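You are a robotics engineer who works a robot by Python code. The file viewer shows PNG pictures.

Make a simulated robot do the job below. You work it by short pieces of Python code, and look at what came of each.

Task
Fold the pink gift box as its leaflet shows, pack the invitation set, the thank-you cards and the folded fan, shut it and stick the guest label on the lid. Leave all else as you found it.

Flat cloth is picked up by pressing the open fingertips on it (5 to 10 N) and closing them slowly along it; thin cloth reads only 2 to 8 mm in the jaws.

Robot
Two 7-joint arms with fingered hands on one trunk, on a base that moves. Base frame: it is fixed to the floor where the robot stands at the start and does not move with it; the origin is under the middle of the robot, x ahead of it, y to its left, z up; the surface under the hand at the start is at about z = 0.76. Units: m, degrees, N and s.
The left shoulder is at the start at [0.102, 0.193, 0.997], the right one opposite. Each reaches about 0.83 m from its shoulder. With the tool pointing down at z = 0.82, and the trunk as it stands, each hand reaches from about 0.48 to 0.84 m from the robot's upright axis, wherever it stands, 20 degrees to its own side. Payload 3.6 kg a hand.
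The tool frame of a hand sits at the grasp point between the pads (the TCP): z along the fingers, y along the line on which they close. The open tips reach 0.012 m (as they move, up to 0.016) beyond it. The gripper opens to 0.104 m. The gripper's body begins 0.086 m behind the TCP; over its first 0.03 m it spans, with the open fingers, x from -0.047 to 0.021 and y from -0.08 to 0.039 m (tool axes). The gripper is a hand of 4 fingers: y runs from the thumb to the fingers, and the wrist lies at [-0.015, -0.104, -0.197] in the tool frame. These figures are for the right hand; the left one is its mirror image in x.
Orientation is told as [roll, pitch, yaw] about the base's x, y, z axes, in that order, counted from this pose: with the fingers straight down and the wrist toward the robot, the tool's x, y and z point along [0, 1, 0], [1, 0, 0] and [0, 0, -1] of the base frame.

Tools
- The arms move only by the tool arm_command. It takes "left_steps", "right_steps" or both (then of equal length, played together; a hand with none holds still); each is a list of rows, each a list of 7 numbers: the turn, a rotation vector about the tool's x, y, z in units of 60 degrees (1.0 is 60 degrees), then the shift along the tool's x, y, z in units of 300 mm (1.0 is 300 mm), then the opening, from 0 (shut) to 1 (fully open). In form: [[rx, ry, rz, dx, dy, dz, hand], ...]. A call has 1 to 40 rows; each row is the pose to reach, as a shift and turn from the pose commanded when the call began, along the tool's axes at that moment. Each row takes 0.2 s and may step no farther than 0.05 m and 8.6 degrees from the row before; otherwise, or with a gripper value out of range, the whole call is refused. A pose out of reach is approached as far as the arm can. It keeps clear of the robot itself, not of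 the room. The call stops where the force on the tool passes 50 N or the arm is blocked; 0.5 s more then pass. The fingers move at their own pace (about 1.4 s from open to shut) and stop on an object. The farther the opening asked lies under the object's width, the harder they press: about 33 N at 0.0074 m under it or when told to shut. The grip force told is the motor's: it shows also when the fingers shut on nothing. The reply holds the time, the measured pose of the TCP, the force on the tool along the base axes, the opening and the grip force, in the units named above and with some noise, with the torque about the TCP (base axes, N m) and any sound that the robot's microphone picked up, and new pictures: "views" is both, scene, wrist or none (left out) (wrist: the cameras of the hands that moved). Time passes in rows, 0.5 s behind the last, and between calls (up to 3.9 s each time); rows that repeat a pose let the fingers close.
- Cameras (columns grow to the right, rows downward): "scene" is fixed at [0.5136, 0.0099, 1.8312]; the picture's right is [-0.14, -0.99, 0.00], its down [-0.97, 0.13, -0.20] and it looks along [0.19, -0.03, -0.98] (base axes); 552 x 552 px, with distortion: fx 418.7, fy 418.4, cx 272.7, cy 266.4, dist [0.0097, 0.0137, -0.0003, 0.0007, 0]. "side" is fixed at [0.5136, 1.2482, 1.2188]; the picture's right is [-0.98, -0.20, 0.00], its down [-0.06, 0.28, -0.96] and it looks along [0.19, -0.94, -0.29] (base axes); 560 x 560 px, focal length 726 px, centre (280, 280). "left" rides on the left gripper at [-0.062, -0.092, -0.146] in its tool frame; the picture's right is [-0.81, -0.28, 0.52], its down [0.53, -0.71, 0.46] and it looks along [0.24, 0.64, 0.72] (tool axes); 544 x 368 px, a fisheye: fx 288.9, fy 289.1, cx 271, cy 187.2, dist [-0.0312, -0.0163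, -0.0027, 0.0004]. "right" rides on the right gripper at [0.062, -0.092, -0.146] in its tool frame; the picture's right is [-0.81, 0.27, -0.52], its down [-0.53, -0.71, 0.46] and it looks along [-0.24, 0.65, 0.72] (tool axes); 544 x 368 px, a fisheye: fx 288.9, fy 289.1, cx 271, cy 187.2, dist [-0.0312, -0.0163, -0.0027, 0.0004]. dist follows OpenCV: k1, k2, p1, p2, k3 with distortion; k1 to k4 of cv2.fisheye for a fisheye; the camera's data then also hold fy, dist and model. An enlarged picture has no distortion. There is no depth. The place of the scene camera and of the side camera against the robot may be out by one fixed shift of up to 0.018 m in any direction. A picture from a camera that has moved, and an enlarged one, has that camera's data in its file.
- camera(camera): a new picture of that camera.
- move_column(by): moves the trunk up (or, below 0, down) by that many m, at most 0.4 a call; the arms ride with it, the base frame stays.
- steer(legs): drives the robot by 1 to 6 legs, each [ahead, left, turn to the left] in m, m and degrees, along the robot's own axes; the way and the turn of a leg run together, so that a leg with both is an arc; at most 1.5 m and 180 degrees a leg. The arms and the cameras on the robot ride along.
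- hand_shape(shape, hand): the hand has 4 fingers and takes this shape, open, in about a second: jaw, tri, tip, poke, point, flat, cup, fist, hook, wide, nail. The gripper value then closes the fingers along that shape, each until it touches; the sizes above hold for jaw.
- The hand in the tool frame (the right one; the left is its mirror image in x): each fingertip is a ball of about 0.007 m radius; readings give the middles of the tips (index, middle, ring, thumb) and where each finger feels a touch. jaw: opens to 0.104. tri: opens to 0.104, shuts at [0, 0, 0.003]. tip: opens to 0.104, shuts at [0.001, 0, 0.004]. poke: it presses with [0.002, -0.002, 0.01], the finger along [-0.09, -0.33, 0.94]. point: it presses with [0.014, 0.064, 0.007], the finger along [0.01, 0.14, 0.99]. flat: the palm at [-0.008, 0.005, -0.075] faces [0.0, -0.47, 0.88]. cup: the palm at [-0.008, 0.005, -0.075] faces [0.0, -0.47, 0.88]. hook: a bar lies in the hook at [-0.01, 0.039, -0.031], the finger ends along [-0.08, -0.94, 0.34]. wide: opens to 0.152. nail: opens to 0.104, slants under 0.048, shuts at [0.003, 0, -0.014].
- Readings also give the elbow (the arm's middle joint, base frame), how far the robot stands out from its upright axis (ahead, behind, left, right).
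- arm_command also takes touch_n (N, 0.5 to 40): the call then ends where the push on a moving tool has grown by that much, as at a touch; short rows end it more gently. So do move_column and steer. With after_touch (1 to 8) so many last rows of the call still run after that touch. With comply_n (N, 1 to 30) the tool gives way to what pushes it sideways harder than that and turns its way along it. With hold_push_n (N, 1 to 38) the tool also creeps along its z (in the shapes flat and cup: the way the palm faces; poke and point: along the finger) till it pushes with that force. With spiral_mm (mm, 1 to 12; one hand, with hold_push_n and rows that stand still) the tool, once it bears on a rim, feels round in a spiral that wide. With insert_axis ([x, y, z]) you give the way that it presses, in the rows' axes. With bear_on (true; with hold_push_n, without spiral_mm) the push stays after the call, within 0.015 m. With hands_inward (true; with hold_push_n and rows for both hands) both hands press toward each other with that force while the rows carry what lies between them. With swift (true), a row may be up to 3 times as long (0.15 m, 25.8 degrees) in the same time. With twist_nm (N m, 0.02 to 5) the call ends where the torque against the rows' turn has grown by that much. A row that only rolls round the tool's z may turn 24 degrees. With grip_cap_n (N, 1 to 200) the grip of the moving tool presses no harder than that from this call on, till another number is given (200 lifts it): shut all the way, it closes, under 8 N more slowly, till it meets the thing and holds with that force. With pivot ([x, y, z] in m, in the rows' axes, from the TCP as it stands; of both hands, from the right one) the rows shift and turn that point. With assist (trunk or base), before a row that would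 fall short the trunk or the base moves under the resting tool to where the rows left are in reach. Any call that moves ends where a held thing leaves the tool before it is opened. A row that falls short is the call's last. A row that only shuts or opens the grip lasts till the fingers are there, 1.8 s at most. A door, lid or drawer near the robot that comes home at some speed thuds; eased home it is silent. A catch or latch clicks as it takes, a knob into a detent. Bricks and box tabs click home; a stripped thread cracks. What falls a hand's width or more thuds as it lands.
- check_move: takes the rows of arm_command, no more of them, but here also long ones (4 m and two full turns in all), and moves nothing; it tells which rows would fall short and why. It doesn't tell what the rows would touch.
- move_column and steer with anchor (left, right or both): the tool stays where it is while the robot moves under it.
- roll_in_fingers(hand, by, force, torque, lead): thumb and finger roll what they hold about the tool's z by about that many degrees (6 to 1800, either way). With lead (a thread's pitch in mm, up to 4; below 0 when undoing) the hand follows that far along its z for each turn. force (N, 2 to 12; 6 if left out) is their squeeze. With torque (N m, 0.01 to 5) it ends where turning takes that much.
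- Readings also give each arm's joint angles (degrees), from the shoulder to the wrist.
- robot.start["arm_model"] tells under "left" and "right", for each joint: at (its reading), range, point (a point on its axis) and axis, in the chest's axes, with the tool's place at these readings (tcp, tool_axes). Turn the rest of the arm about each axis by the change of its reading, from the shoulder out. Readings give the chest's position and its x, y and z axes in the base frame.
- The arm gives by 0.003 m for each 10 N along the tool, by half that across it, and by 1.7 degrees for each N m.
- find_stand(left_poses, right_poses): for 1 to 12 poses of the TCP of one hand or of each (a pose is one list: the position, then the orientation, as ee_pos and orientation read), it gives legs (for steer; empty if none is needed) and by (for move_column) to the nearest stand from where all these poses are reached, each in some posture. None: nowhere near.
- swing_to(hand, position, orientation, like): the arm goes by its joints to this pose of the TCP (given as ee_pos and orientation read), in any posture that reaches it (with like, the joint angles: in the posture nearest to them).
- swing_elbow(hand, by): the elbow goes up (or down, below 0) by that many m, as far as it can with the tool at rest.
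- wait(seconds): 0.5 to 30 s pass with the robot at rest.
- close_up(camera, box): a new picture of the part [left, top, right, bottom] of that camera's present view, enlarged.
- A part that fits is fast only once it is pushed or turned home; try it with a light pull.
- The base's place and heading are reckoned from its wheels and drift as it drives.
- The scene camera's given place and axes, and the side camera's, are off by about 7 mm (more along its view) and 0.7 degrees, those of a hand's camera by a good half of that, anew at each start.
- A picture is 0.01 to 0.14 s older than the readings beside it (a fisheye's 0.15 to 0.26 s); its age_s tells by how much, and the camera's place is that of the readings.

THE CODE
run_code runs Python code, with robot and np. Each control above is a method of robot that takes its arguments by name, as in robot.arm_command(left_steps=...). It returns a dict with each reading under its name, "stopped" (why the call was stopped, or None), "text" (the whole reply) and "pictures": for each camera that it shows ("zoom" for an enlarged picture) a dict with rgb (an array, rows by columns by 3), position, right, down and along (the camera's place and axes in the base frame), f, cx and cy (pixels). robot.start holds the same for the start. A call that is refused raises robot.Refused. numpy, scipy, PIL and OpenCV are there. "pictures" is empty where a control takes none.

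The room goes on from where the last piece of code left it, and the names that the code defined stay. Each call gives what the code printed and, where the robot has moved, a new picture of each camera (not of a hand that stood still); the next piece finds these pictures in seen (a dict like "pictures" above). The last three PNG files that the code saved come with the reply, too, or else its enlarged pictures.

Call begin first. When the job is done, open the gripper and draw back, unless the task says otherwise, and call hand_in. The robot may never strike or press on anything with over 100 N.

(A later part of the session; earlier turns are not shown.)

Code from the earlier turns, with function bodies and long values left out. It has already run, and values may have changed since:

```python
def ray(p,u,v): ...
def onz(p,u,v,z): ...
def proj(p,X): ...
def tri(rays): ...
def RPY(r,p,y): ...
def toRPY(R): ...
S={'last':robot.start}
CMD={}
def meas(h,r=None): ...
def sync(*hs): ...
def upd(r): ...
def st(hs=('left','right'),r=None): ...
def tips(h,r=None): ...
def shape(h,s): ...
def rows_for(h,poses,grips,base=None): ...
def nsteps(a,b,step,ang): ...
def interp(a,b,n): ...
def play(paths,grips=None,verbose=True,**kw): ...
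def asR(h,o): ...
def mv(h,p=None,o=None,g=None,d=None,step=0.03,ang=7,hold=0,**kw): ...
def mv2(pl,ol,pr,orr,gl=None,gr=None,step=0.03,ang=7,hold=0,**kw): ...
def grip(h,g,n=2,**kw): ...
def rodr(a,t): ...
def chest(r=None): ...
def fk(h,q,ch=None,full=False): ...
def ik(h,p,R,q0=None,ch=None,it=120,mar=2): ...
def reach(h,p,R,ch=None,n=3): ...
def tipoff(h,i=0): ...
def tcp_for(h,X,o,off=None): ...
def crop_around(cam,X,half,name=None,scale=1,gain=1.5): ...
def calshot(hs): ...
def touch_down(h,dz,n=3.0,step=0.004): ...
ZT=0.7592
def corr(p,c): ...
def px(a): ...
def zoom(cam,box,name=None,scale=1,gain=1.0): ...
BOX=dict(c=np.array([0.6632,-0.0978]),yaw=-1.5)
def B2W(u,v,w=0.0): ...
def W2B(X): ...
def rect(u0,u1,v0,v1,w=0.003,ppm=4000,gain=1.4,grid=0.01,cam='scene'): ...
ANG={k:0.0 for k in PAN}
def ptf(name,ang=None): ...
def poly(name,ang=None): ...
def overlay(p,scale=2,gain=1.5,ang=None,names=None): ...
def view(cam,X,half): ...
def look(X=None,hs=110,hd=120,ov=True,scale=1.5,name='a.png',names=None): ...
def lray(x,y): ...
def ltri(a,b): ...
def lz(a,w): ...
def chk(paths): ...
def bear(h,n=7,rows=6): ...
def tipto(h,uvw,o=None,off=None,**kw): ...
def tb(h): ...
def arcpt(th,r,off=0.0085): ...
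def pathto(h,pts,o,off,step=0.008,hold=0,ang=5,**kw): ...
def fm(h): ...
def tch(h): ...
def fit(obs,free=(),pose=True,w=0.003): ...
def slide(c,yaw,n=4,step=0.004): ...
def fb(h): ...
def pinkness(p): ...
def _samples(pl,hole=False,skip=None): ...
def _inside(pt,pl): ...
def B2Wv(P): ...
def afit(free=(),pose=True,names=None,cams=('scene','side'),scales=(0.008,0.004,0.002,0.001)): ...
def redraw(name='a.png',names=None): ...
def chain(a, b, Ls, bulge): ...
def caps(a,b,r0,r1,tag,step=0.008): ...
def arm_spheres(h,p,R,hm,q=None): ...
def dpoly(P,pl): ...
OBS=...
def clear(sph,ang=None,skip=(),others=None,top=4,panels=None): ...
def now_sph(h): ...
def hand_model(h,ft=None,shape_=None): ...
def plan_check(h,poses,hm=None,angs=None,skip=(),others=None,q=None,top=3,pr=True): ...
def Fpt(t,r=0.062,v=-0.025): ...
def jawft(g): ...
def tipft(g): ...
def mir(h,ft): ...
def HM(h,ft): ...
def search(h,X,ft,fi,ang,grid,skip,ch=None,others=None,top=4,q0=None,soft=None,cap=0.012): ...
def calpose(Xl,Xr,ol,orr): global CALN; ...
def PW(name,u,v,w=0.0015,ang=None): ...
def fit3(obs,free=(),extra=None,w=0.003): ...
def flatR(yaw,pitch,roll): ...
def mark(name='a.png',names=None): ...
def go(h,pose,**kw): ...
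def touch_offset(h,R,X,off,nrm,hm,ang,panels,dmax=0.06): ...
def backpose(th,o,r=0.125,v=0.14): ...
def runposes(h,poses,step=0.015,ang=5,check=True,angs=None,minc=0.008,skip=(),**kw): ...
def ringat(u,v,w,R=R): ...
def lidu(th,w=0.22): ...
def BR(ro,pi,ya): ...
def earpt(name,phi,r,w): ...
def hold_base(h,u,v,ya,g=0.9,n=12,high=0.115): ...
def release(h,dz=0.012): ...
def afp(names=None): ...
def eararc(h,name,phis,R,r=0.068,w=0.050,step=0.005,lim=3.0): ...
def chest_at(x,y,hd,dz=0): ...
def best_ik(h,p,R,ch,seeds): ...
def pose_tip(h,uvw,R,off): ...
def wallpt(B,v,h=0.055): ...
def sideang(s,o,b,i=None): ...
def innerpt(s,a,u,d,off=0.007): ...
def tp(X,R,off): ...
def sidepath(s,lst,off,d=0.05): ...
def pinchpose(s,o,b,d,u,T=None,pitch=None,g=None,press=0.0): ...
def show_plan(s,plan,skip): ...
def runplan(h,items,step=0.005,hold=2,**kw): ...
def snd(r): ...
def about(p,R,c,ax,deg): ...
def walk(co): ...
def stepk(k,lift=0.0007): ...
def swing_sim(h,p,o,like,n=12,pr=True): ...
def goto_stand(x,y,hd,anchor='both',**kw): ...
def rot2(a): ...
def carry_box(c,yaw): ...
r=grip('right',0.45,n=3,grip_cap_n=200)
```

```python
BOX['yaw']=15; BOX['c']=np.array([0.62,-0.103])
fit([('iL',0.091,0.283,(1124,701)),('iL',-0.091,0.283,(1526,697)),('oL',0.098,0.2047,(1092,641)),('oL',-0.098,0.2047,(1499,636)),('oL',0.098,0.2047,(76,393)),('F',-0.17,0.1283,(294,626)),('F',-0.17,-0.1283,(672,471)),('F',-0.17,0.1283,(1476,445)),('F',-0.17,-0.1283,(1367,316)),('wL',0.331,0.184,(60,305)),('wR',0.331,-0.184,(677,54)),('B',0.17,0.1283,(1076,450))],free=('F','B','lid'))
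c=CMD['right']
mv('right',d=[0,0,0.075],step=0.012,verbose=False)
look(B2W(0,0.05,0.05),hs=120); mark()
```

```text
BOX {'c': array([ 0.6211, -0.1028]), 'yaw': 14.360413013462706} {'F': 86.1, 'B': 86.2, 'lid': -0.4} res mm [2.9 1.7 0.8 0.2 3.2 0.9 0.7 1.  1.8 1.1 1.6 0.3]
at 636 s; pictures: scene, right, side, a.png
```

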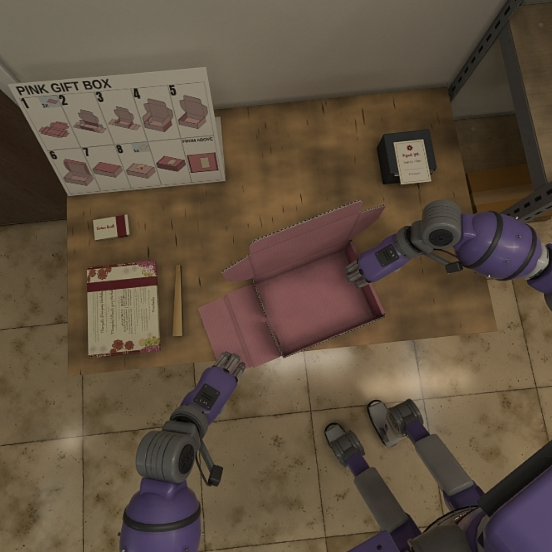

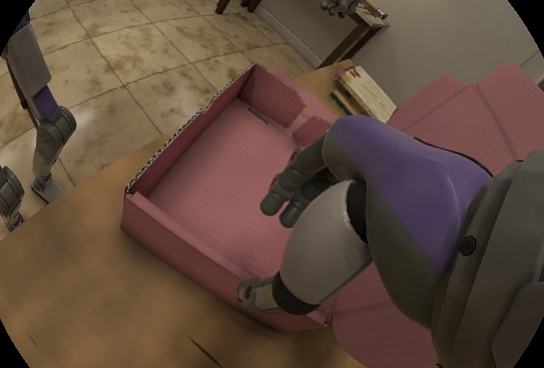

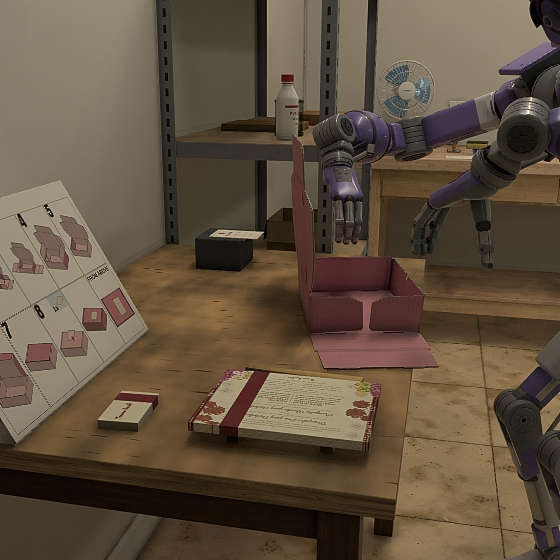

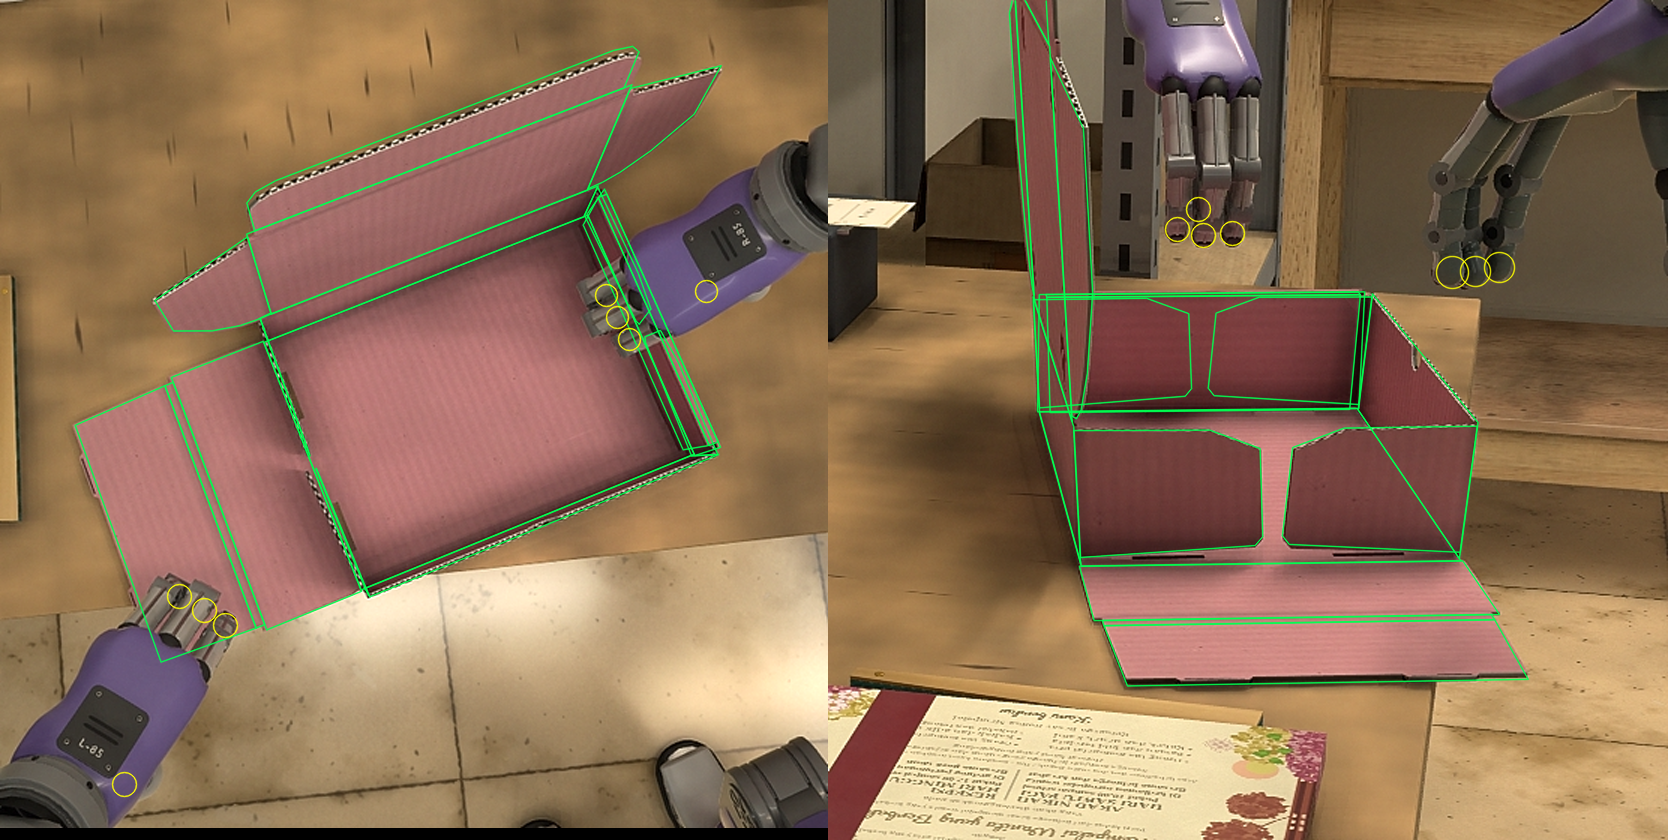

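```python
xy=B2W(-0.513,0.03)[:2]
goto_stand(xy[0],xy[1],BOX['yaw']-1,anchor='right')
st()
hold_base('right',-0.035,-0.042,90)
shape('left','flat'); upd(robot.wait(seconds=0.5)); st()
ftL=np.array(S['last']['left_fingertips']); print(ftL.round(4)); offL=ftL[1]
look(B2W(0,0.05,0.05),hs=120); mark()
```

```text
None [0.1139, -0.2043, 13.1] []
left p [0.476  0.1813 0.9393] o [-0.1, 0.0, -43.8] F [0.7, 0.4, 0.4] M [0.01, 0.01, -0.01] w 0.0931 gf 0.0 q [59.7, 80.5, -30.4, 114.4, 101.8, -62.0, -32.0]
right p [ 0.6503 -0.2224  0.8828] o [-0.1, 0.1, 108.9] F [0.4, 0.9, 0.2] M [-0.03, -0.02, 0.0] w 0.0472 gf 0.1 q [88.8, 43.7, -59.1, 85.9, 100.4, -78.9, -61.9]
right min clearance (0.0341, 'thumb2', 'bR', 1, 5)
right min clearance (0.0096, 'middle2', 'base', 6, 7)
hold [-0.8 -1.2 10. ] [False, True, False, True]
[[-0.0402  0.0119  0.0124]
 [-0.0232  0.0108  0.0124]
 [-0.0062  0.0113  0.0167]
 [-0.0347 -0.096   0.0107]]
left p [0.4749 0.1806 0.9397] o [0.0, 0.0, -43.8] F [0.1, -0.2, -1.0] M [-0.01, 0.0, 0.0] w 0.0 gf 0.0 q [59.8, 80.6, -30.3, 114.4, 101.8, -62.1, -31.9]
right p [ 0.5976 -0.1523  0.7748] o [-0.1, -1.3, 104.2] F [-1.2, -3.4, 13.7] M [0.55, 0.05, 0.07] w 0.0931 gf 0.1 q [77.4, 37.1, -64.7, 89.5, 88.1, -62.0, -53.6]
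   >> right_touch: [-, [-0.0085, 0.0543, 0.0124], -, [0.0001, -0.0549, 0.0094]]
[[-0.0114  0.0947 -0.0212]
 [ 0.0114  0.1064 -0.0185]
 [ 0.032   0.0969 -0.0226]
 [-0.0407  0.0563 -0.0468]]
at 646 s; pictures: scene, right, left, side, a.png
```

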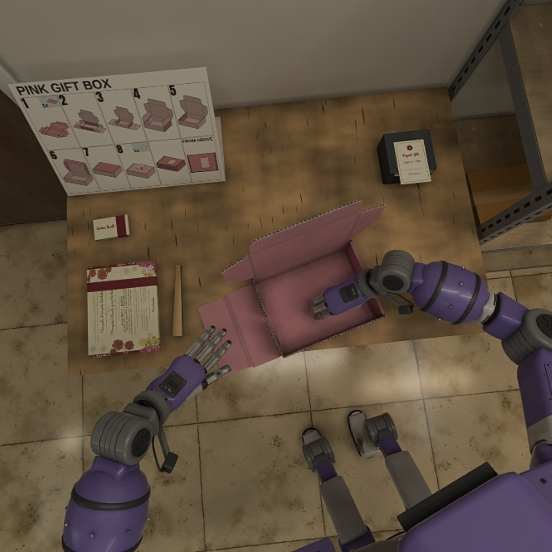

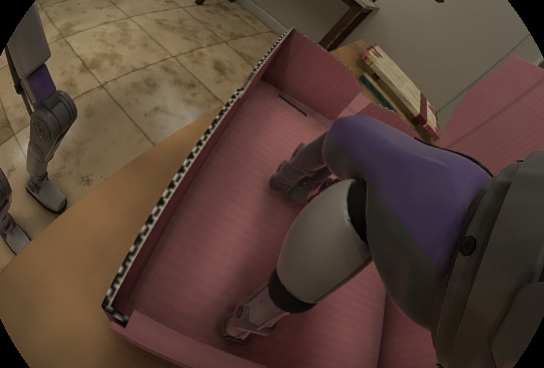

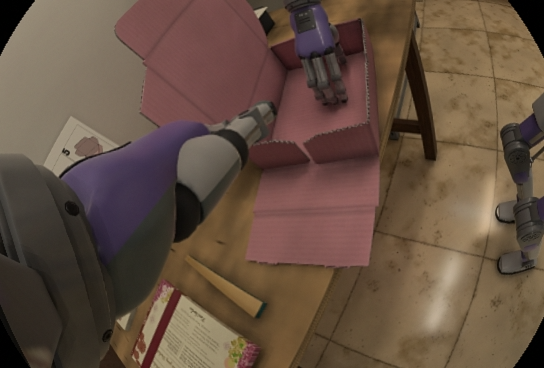

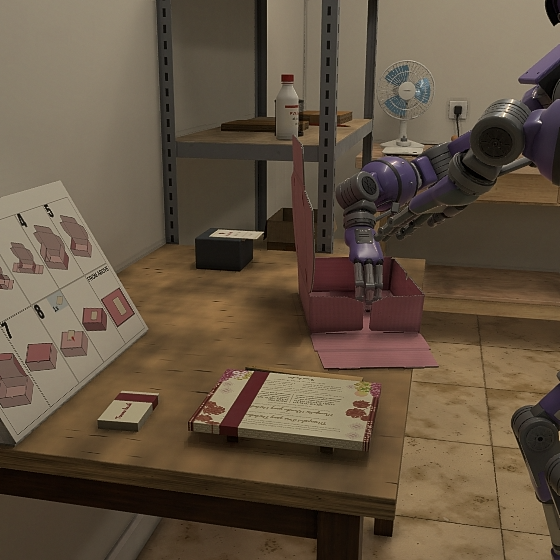

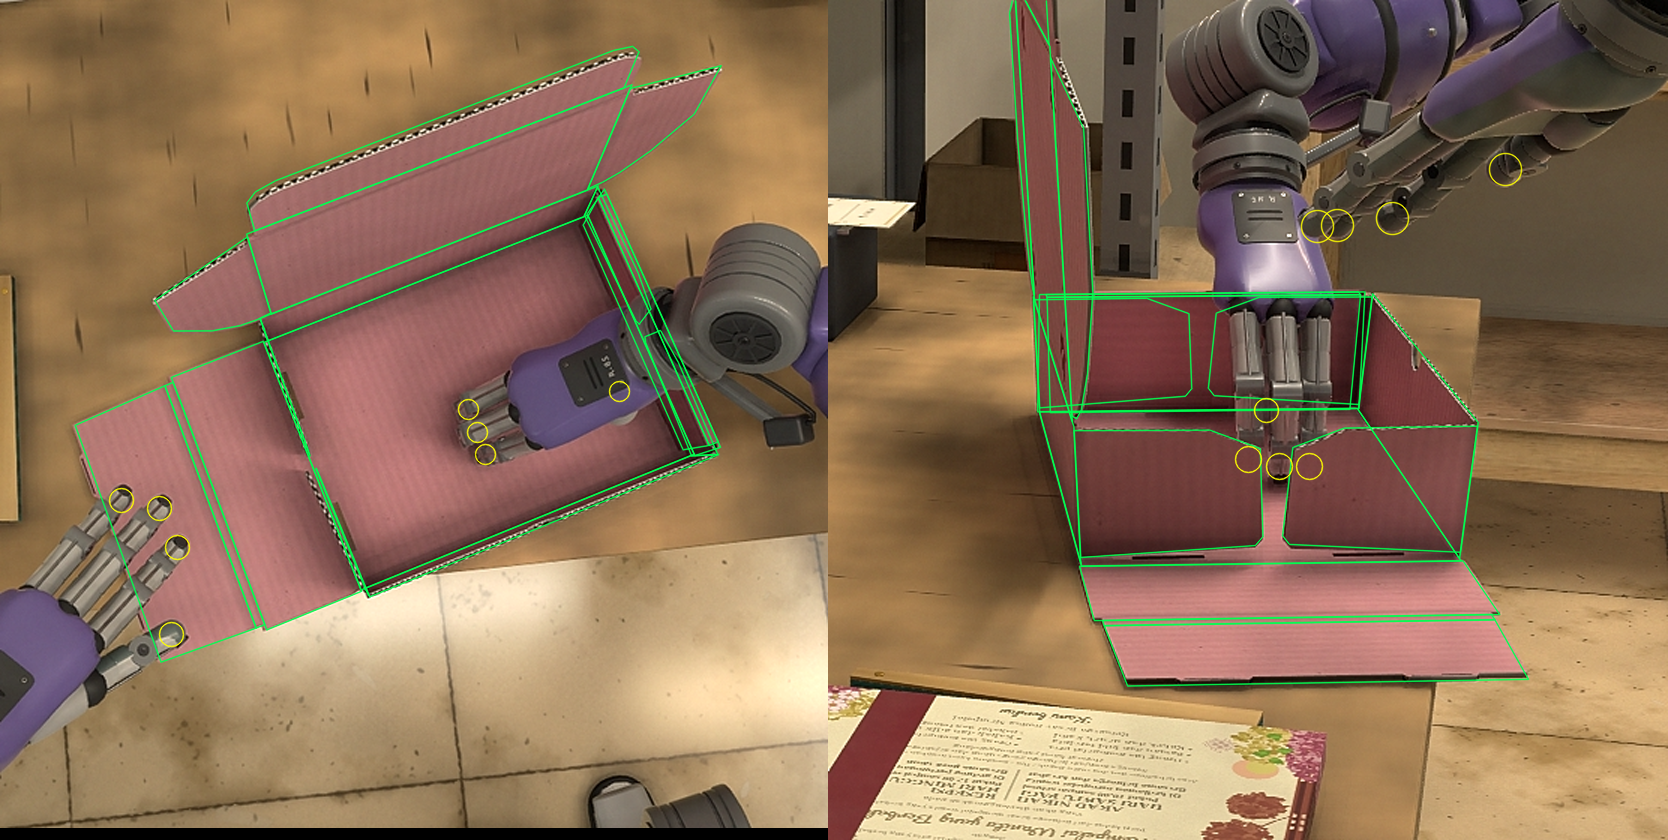

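```python
OBS['table']=([0.504,-0.53,0.66],[1.2,0.56,0.7592])
RA=RPY(0,-21,-50)
X2=np.array([0.480,0.124,ZT-0.032]); X1=np.array([0.468,0.19,ZT-0.032])
seq=[tp([0.49,0.18,ZT+0.08],RPY(0,-15,-50),offL),tp(X1+[0,0,0.06],RA,offL),tp(X1,RA,offL)]
plan_check('left',seq+[tp(X2,RA,offL)],top=2)
runposes('left',seq,minc=0.008)
st('left')
r=runposes('left',[tp(X2,RA,offL)],minc=0.004,touch_n=3,step=0.008); print(r['stopped'])
st('left'); print(tb('left'))
look(B2W(0,0.12,0.04)); mark()
```

```text
0 ik0.0000 [  40.   85.  -45.   91.  150.  -47. -103.] [(0.0733, 'index2', 'iL'), (0.0742, 'middle2', 'table')]
1 ik0.0000 [  35.   76.  -46.   77.  159.  -54. -119.] [(0.0321, 'ring2', 'table'), (0.0384, 'middle2', 'iL')]
2 ik0.0000 [  38.   65.  -47.   63.  154.  -58. -123.] [(0.0199, 'ring2', 'table'), (0.0426, 'middle2', 'iL')]
3 ik0.0000 [  35.   67.  -48.   79.  154.  -44. -120.] [(0.0079, 'ring2', 'table'), (0.0085, 'ring1', 'iL')]
left min clearance (0.0199, 'ring2', 'table', 18, 21)
left p [0.3999 0.2532 0.6725] o [0.0, -20.9, -50.0] F [0.0, 0.6, 0.1] M [0.03, 0.0, 0.02] w 0.0 gf 0.0 q [30.1, 60.4, -29.4, 63.0, 140.9, -61.5, -116.3]
   >> right_touch: [[0.0062, 0.051, 0.0104], [-0.0092, 0.0555, 0.0124], -, [-0.0003, -0.0522, 0.0108]]
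   >> left joints allow a turn about the tool's z of: [90.0, -90.0]
left min clearance (0.0079, 'ring2', 'table', 8, 9)
None
left p [0.4114 0.1868 0.6736] o [-0.1, -20.9, -50.0] F [-0.1, 0.0, -1.2] M [-0.01, -0.01, -0.04] w 0.0 gf 0.0 q [24.1, 61.2, -29.1, 79.2, 138.2, -48.2, -110.3]
   >> right_touch: [[0.0065, 0.052, 0.0112], [-0.009, 0.0546, 0.0116], -, [0.0015, -0.0553, 0.01]]
   >> left joints allow a turn about the tool's z of: [120.0, -80.0]
[[-0.1066  0.2547 -0.032 ]
 [-0.0809  0.2539 -0.0304]
 [-0.0667  0.2721 -0.03  ]
 [-0.1519  0.2834 -0.0212]]
at 654 s; pictures: scene, left, side, a.png
```

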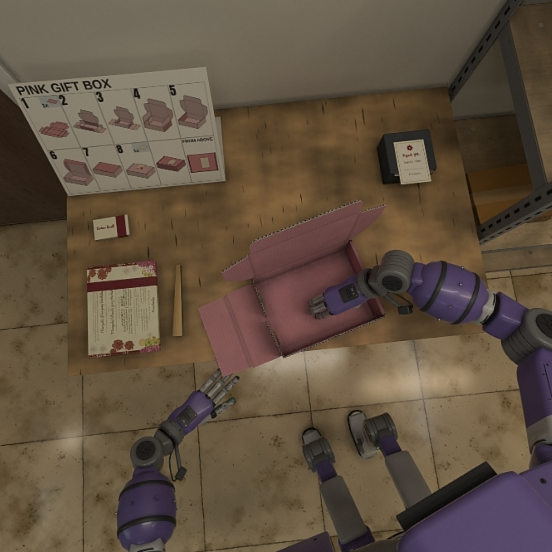

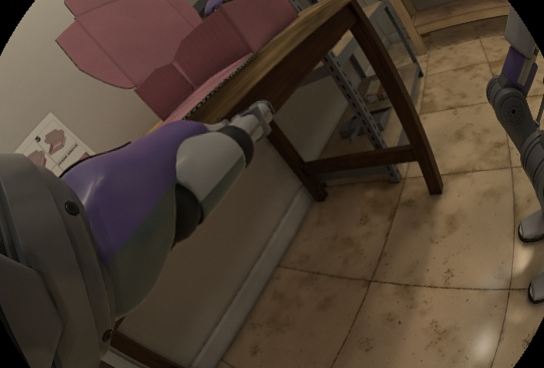

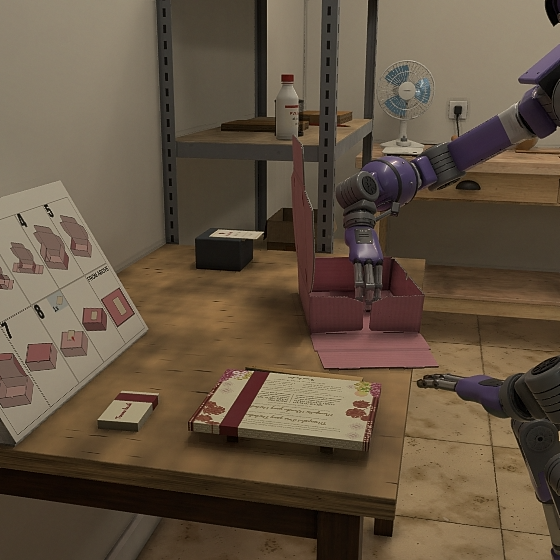

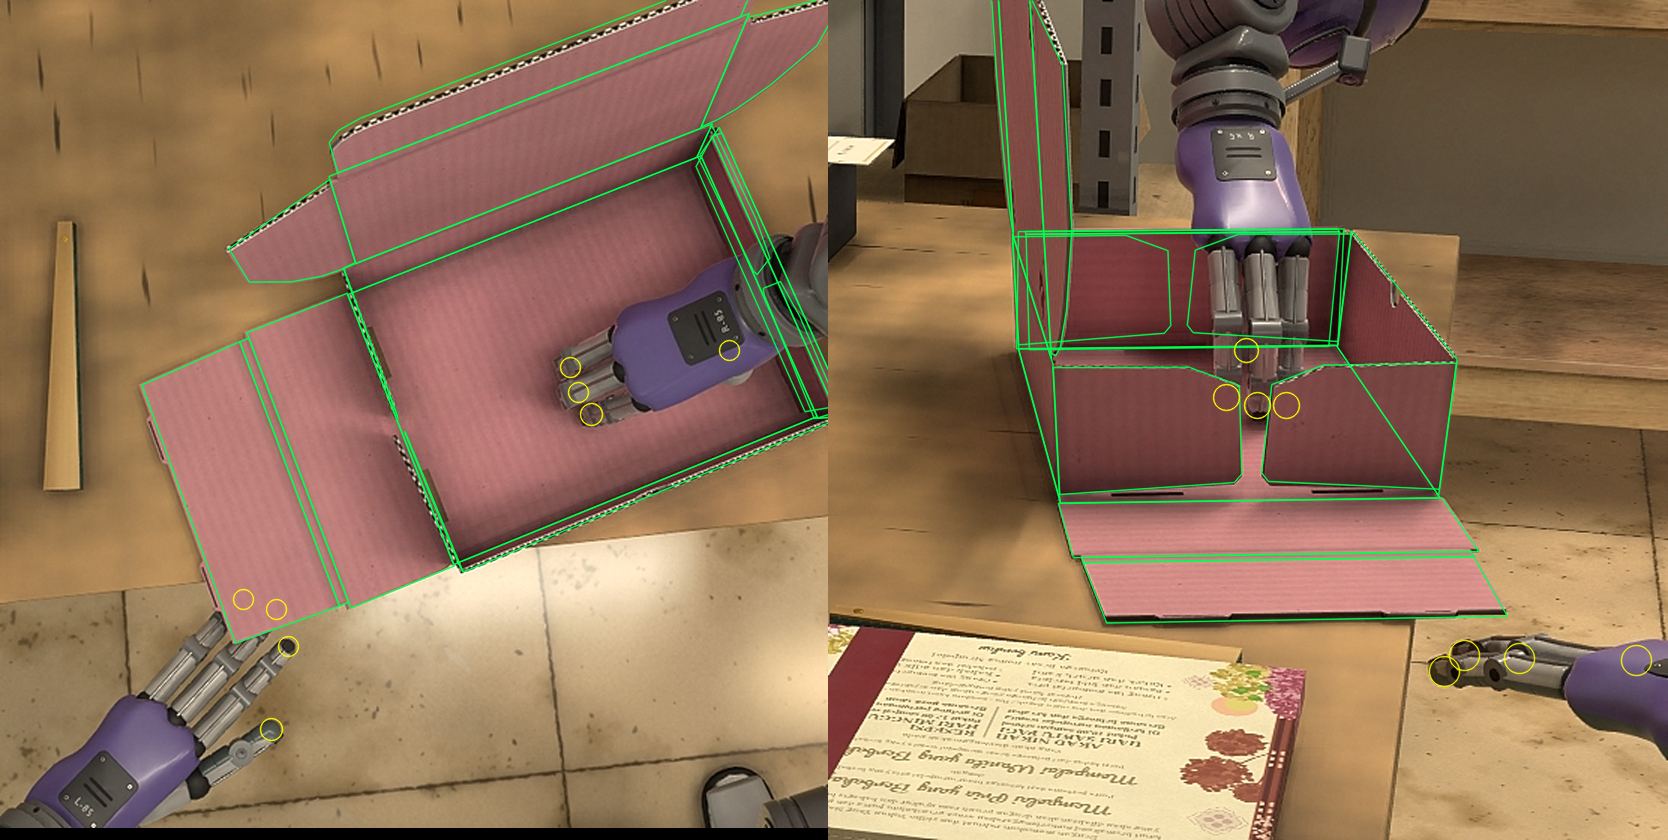

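```python
seq0=[tp([0.482,0.122,ZT+0.012],RA,offL),tp(B2W(-0.05,0.25,0.022),BR(0,-21,-70),offL)]
lst=[(22,5,-0.03,-20,76),(35,8,-0.02,-18,80),(48,9,-0.015,-15,83),(60,10,-0.01,-12,85)]
seq=sidepath('L',lst,offL)
plan_check('left',seq0+seq,angs=[sideang('L',10,2),sideang('L',15,3)]+[sideang('L',o,b) for o,b,*_ in lst],skip=[('middle','iL'),('index','iL'),('ring','iL')],others=now_sph('right'))
r=runposes('left',seq0[:1],check=False,step=0.005,touch_n=5); print(r['stopped'],tch('left'))
r=runposes('left',seq0[1:]+seq,check=False,step=0.006,touch_n=5,hold=2); print(r['stopped']); st()
ANG.update(sideang('L',60,10))
look(B2W(0,0.12,0.04)); mark()
```

```text
0 ik0.0000 [  21.   68.  -26.   88.  141.  -45. -106.] [(0.0109, 'ring2', 'table'), (0.0339, 'middle2', 'bL'), (0.0403, 'middle2', 'oL')]
1 ik0.0001 [  36.   64.  -32.   79.  134.  -56. -102.] [(0.015, 'middle2', 'table'), (0.0252, 'thumb2', 'iL'), (0.033, 'middle2', 'bL')]
2 ik0.0001 [ 48.  62. -35.  73. 129. -66. -99.] [(0.022, 'thumb2', 'iL'), (0.0422, 'middle2', 'bL'), (0.0427, 'index2', 'table')]
3 ik0.0001 [ 55.  62. -38.  76. 124. -70. -93.] [(0.0327, 'thumb2', 'iL'), (0.0422, 'middle2', 'bL'), (0.0488, 'middle2', 'oL')]
4 ik0.0000 [ 61.  61. -40.  80. 119. -72. -86.] [(0.0406, 'thumb2', 'iL'), (0.0422, 'middle2', 'bL'), (0.0488, 'middle2', 'oL')]
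5 ik0.0000 [ 66.  60. -42.  84. 115. -73. -79.] [(0.0422, 'middle2', 'bL'), (0.0469, 'thumb2', 'iL'), (0.0488, 'middle2', 'oL')]
None [None, [0.011, 0.0897, -0.0459], None, None]
None
left p [0.5208 0.1697 0.8392] o [0.4, -12.1, -70.7] F [-0.8, 1.0, -1.4] M [0.05, 0.04, 0.0] w 0.0 gf 0.1 q [65.2, 60.1, -40.9, 84.2, 114.3, -73.0, -78.9]
right p [ 0.5988 -0.1522  0.7725] o [-0.3, -0.7, 104.1] F [-0.3, -0.1, 13.3] M [0.14, -0.03, -0.03] w 0.0933 gf 0.7 q [77.5, 37.0, -64.8, 89.6, 87.5, -62.1, -53.1]
   >> left_touch: [-, [0.0065, 0.1157, -0.0211], -, -]
   >> right_touch: [-, [-0.0091, 0.0546, 0.0114], -, [0.0002, -0.0539, 0.0097]]
   >> left joints allow a turn about the tool's z of: [120.0, -50.0]
at 665 s; pictures: scene, left, side, a.png
```

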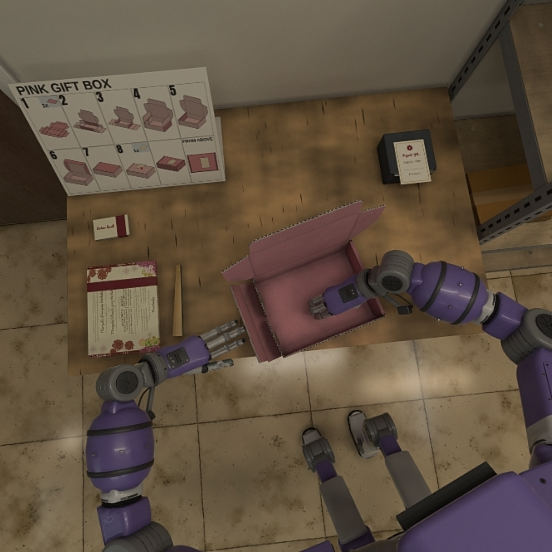

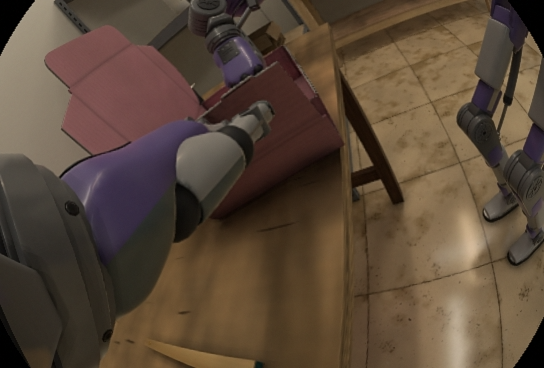

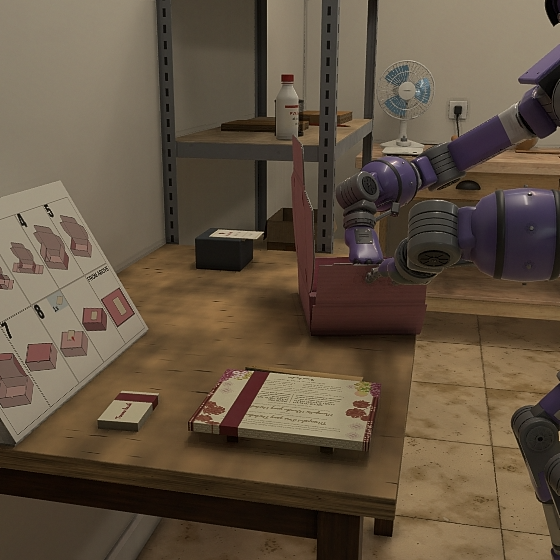

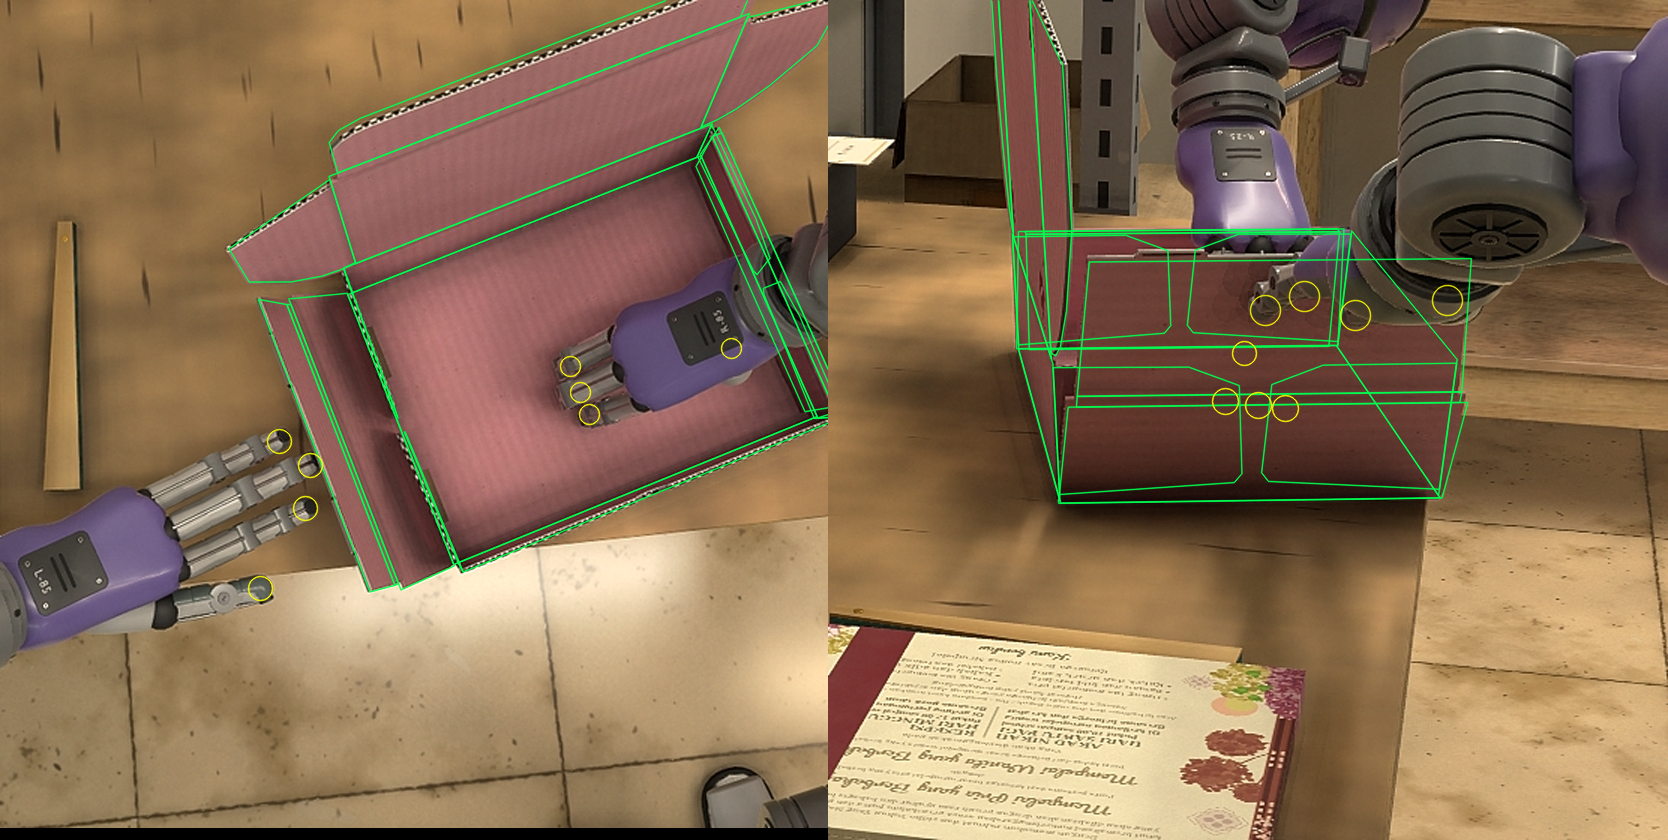

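```python
lst=[(75,10,-0.01,-11,85),(88,11,-0.01,-10,85),(90,18,-0.005,-5,87),(90,26,-0.005,0,88),(90,34,-0.005,8,88),(90,42,-0.005,15,88),(90,50,-0.005,22,88),(90,56,-0.005,27,88),(90,62,-0.005,32,88)]
seq=sidepath('L',lst,offL)
w,_=plan_check('left',seq,angs=[sideang('L',o,b) for o,b,*_ in lst],skip=[('middle','iL'),('index','iL'),('ring','iL')],others=now_sph('right'),pr=False); print(w)
r=runposes('left',seq,check=False,step=0.005,touch_n=6,hold=2); print(r['stopped'],snd(r)); st()
ANG.update(sideang('L',90,62))
look(B2W(0,0.1,0.04),name='b.png')
if not r['stopped']:
    lst=[(90,50,-0.005,22,88),(90,42,-0.005,15,88),(88,36,-0.005,8,88),(80,30,-0.005,0,88),(70,26,-0.005,-6,88),(60,23,-0.005,-10,88),(48,18,-0.005,-14,88)]
    r=runposes('left',sidepath('L',lst,offL),check=False,step=0.008,hold=2); st('left')
    ANG.update(sideang('L',65,37,30.5))
    look(B2W(0,0.1,0.04)); mark()
```

```text
0.0281
None []
left p [0.5574 0.0677 0.8593] o [0.2, 31.5, -73.4] F [-1.0, -0.3, 2.5] M [-0.23, -0.1, -0.04] w 0.0 gf 0.2 q [91.3, 37.0, -66.2, 96.1, 72.0, -93.7, -33.4]
right p [ 0.5987 -0.1524  0.7725] o [-0.3, -0.7, 104.1] F [-0.3, -0.2, 13.1] M [0.17, -0.05, 0.0] w 0.0933 gf 0.6 q [77.3, 36.9, -64.8, 89.4, 87.5, -62.0, -53.2]
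   >> left_touch: [-, [0.0108, 0.1072, -0.0145], -, -]
   >> right_touch: [-, [-0.0086, 0.0551, 0.0105], -, [0.0, -0.0536, 0.0101]]
   >> left joints allow a turn about the tool's z of: [140.0, -90.0]
left p [0.527  0.1798 0.8288] o [0.4, -14.3, -73.7] F [0.7, 0.9, -0.9] M [0.0, -0.01, 0.01] w 0.0 gf 0.0 q [67.9, 56.9, -42.9, 75.3, 116.8, -77.5, -86.7]
   >> right_touch: [-, [-0.0099, 0.055, 0.0111], -, [0.0004, -0.0532, 0.0103]]
   >> left joints allow a turn about the tool's z of: [100.0, -60.0]
at 677 s; pictures: scene, left, side, b.png, a.png
```

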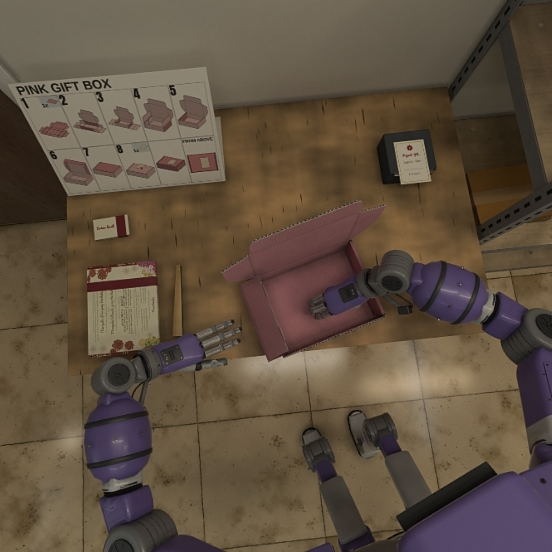

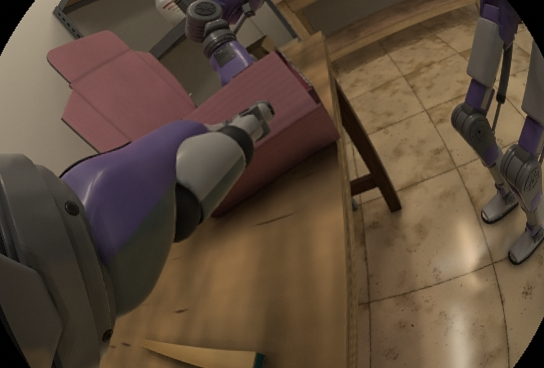

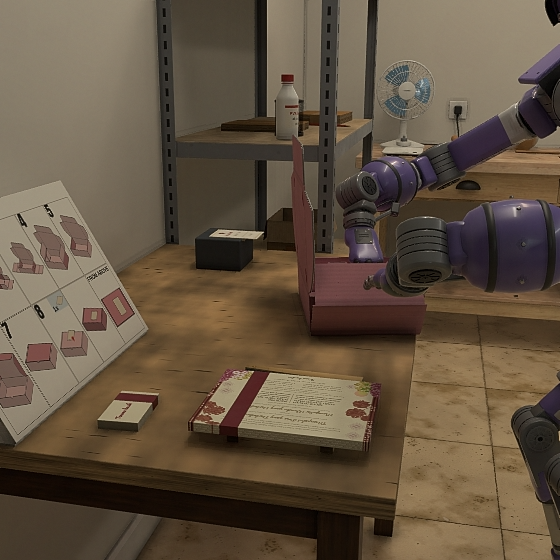

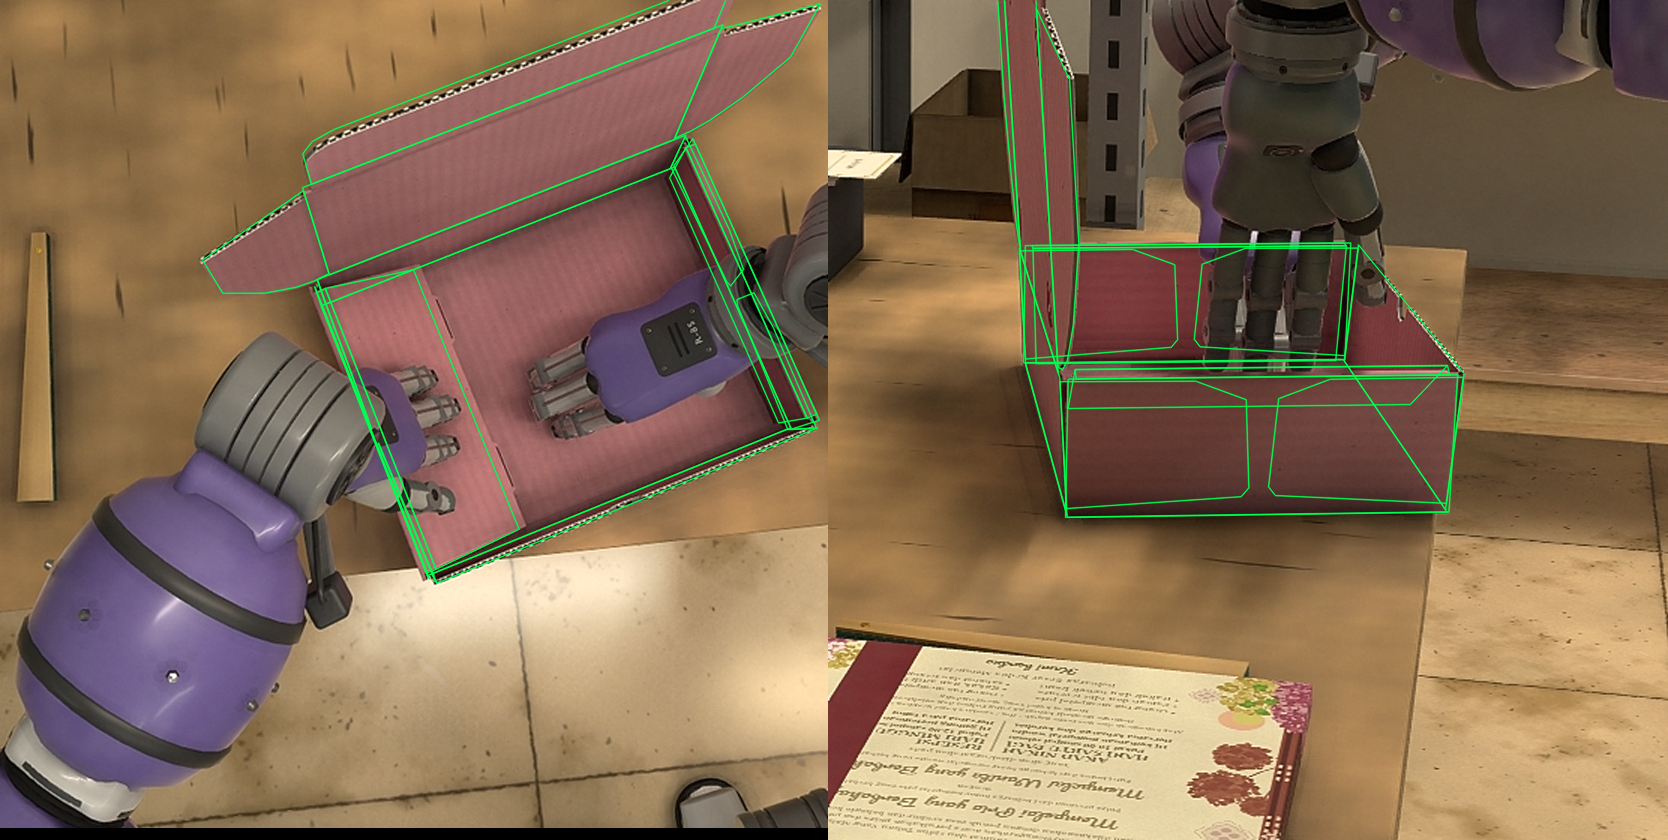

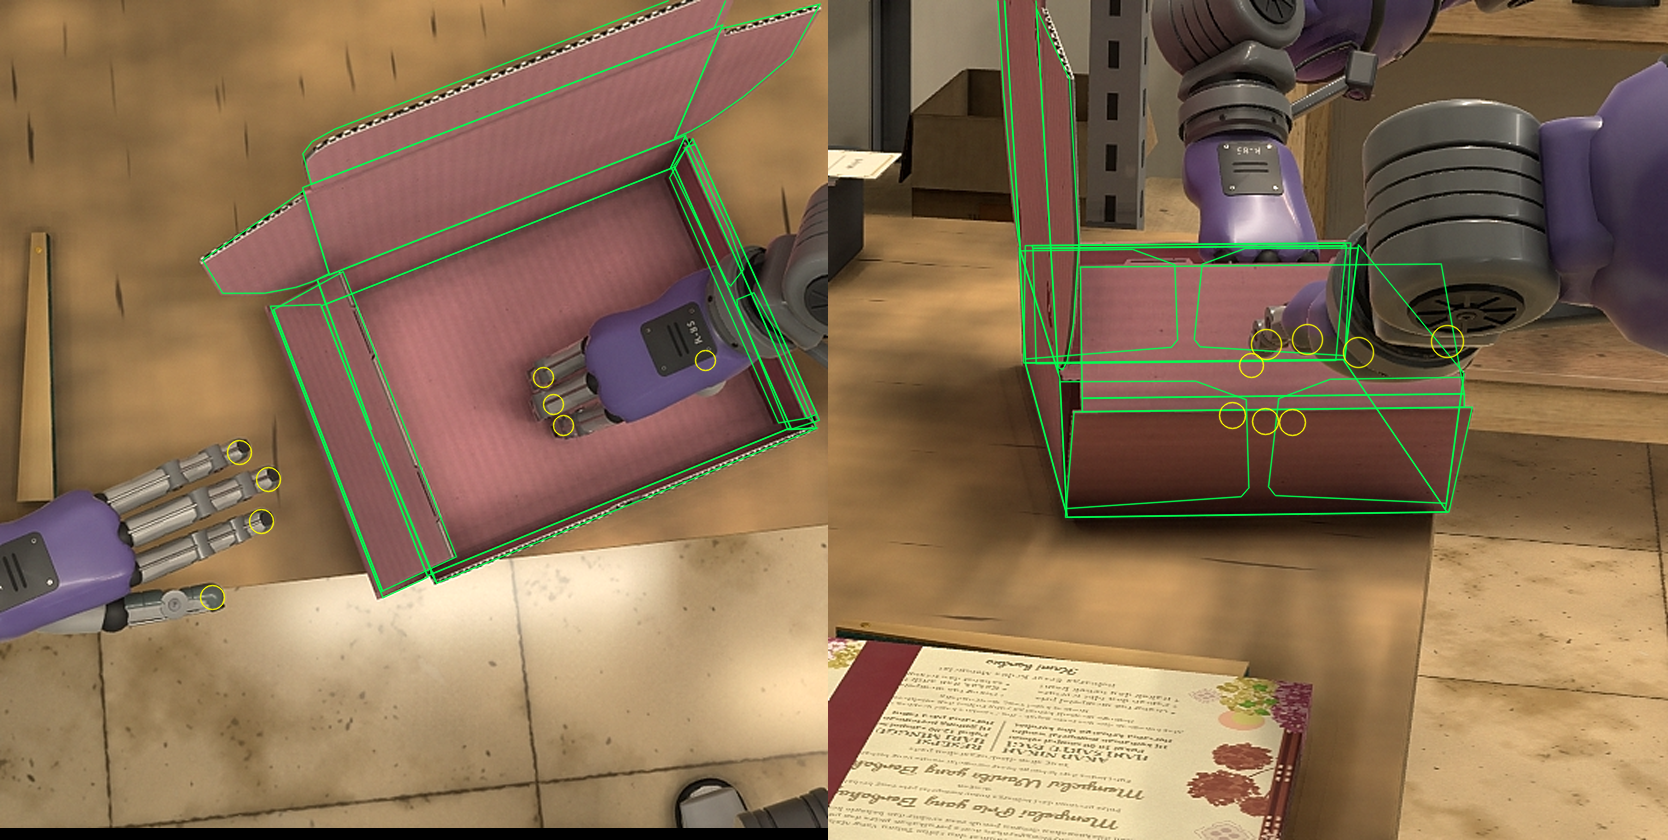

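```python
shape('left','jaw')
planL=[pinchpose('L',60,28,0.05,0,pitch=-30,g=0.85),pinchpose('L',67,35,0.05,0,pitch=-30,g=0.85),pinchpose('L',78,40,0.05,0,pitch=-29,g=0.8),pinchpose('L',90,45,0.05,0,T=(0.144,0.048))]
planL+=[pinchpose('L',90,b,d,0,T=(0.1405,w)) for b,d,w in [(52,0.05,0.048),(60,0.049,0.047),(68,0.047,0.046),(76,0.044,0.045),(83,0.035,0.045),(90,0.028,0.045)]]
show_plan('L',planL,[('index2','iL'),('middle2','iL'),('ring2','iL'),('thumb2','oL'),('thumb2','eFL'),('thumb2','eBL')])
runposes('left',[planL[0][0]],g=0.85,hold=2,minc=0.004)
r=runplan('left',planL[1:4],touch_n=7); print(tb('left'))
if not r['stopped']:
    r=runplan('left',planL[4:8],touch_n=8,step=0.006,hold=3); st('left'); print(tb('left'))
ANG.update(sideang('L',90,76))
look(B2W(0,0.1,0.04)); mark()
```

```text
o60 b28 g0.85 pi-30 [0.    0.2   0.097] ik0.0000 [ 69.  47. -41.  73. 124. -77. -87.] [(0.0078, 'middle1', 'iL'), (0.0415, 'middle2', 'bL'), (0.0478, 'middle2', 'oL')]
o67 b35 g0.85 pi-30 [0.    0.174 0.092] ik0.0000 [ 68.  45. -42.  75. 123. -73. -85.] [(0.0123, 'middle1', 'iL'), (0.0383, 'ring2', 'eBL'), (0.0418, 'index2', 'eFL')]
o78 b40 g0.80 pi-29 [0.    0.145 0.084] ik0.0000 [ 69.  43. -44.  77. 120. -70. -82.] [(0.0146, 'middle1', 'iL'), (0.0341, 'thumb2', 'bL'), (0.0383, 'ring2', 'eBL')]
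o90 b45 g0.61 pi-31 [0.    0.112 0.071] ik0.0000 [ 68.  39. -45.  76. 119. -67. -83.] [(0.0156, 'middle1', 'iL'), (0.0187, 'thumb1', 'oL'), (0.0202, 'thumb2', 'bL')]
o90 b52 g0.53 pi-23 [0.    0.109 0.064] ik0.0000 [ 71.  40. -50.  80. 112. -65. -75.] [(0.014, 'thumb1', 'oL'), (0.0157, 'middle1', 'iL'), (0.0166, 'thumb1', 'eBL')]
o90 b60 g0.46 pi-13 [0.    0.11  0.057] ik0.0001 [ 76.  40. -56.  83. 103. -64. -66.] [(0.0121, 'thumb1', 'oL'), (0.0148, 'thumb1', 'eBL'), (0.0148, 'thumb1', 'eFL')]
o90 b68 g0.37 pi-3 [0.    0.114 0.051] ik0.0000 [ 80.  39. -61.  85.  94. -66. -57.] [(0.0101, 'thumb1', 'oL'), (0.0121, 'thumb1', 'bL'), (0.0129, 'thumb1', 'eBL')]
o90 b76 g0.28 pi5 [0.    0.118 0.046] ik0.0000 [ 84.  38. -65.  86.  88. -69. -51.] [(0.0081, 'thumb1', 'oL'), (0.0092, 'thumb1', 'bL'), (0.0111, 'thumb1', 'eBL')]
o90 b83 g0.17 pi2 [-0.     0.124  0.047] ik0.0000 [ 83.  39. -64.  86.  90. -68. -53.] [(0.0089, 'thumb1', 'oL'), (0.0108, 'thumb1', 'bL'), (0.0118, 'thumb1', 'eBL')]
o90 b90 g0.09 pi-4 [-0.     0.129  0.049] ik0.0000 [ 80.  41. -60.  85.  96. -66. -60.] [(0.0051, 'index2', 'eFL'), (0.0056, 'middle2', 'eBL'), (0.0066, 'index2', 'oL')]
left min clearance (0.0134, 'middle2', 'iL', 6, 7)
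stopped: None []
[[-0.0031  0.0773  0.0888]
 [ 0.0127  0.0778  0.0888]
 [ 0.0291  0.0791  0.0921]
 [ 0.002   0.1457  0.0493]]
stopped: None []
left p [0.5913 0.0098 0.8049] o [0.4, 4.4, -75.6] F [-1.5, -1.0, 2.3] M [-0.02, 0.0, 0.0] w 0.0336 gf 5.1 q [83.3, 37.5, -64.0, 86.3, 87.1, -68.6, -51.1]
   >> left_touch: [[-0.0058, 0.0199, 0.0066], [0.0108, 0.0191, 0.0069], -, [0.0007, -0.0141, 0.0024]]
   >> right_touch: [-, [-0.0096, 0.0561, 0.0116], -, [-0.0003, -0.0543, 0.0092]]
   >> left joints allow a turn about the tool's z of: [130.0, -130.0]
[[-0.0072  0.0926  0.0399]
 [ 0.0099  0.0916  0.0397]
 [ 0.0264  0.0946  0.0433]
 [-0.0005  0.1376  0.0457]]
at 688 s; pictures: scene, left, side, a.png
```

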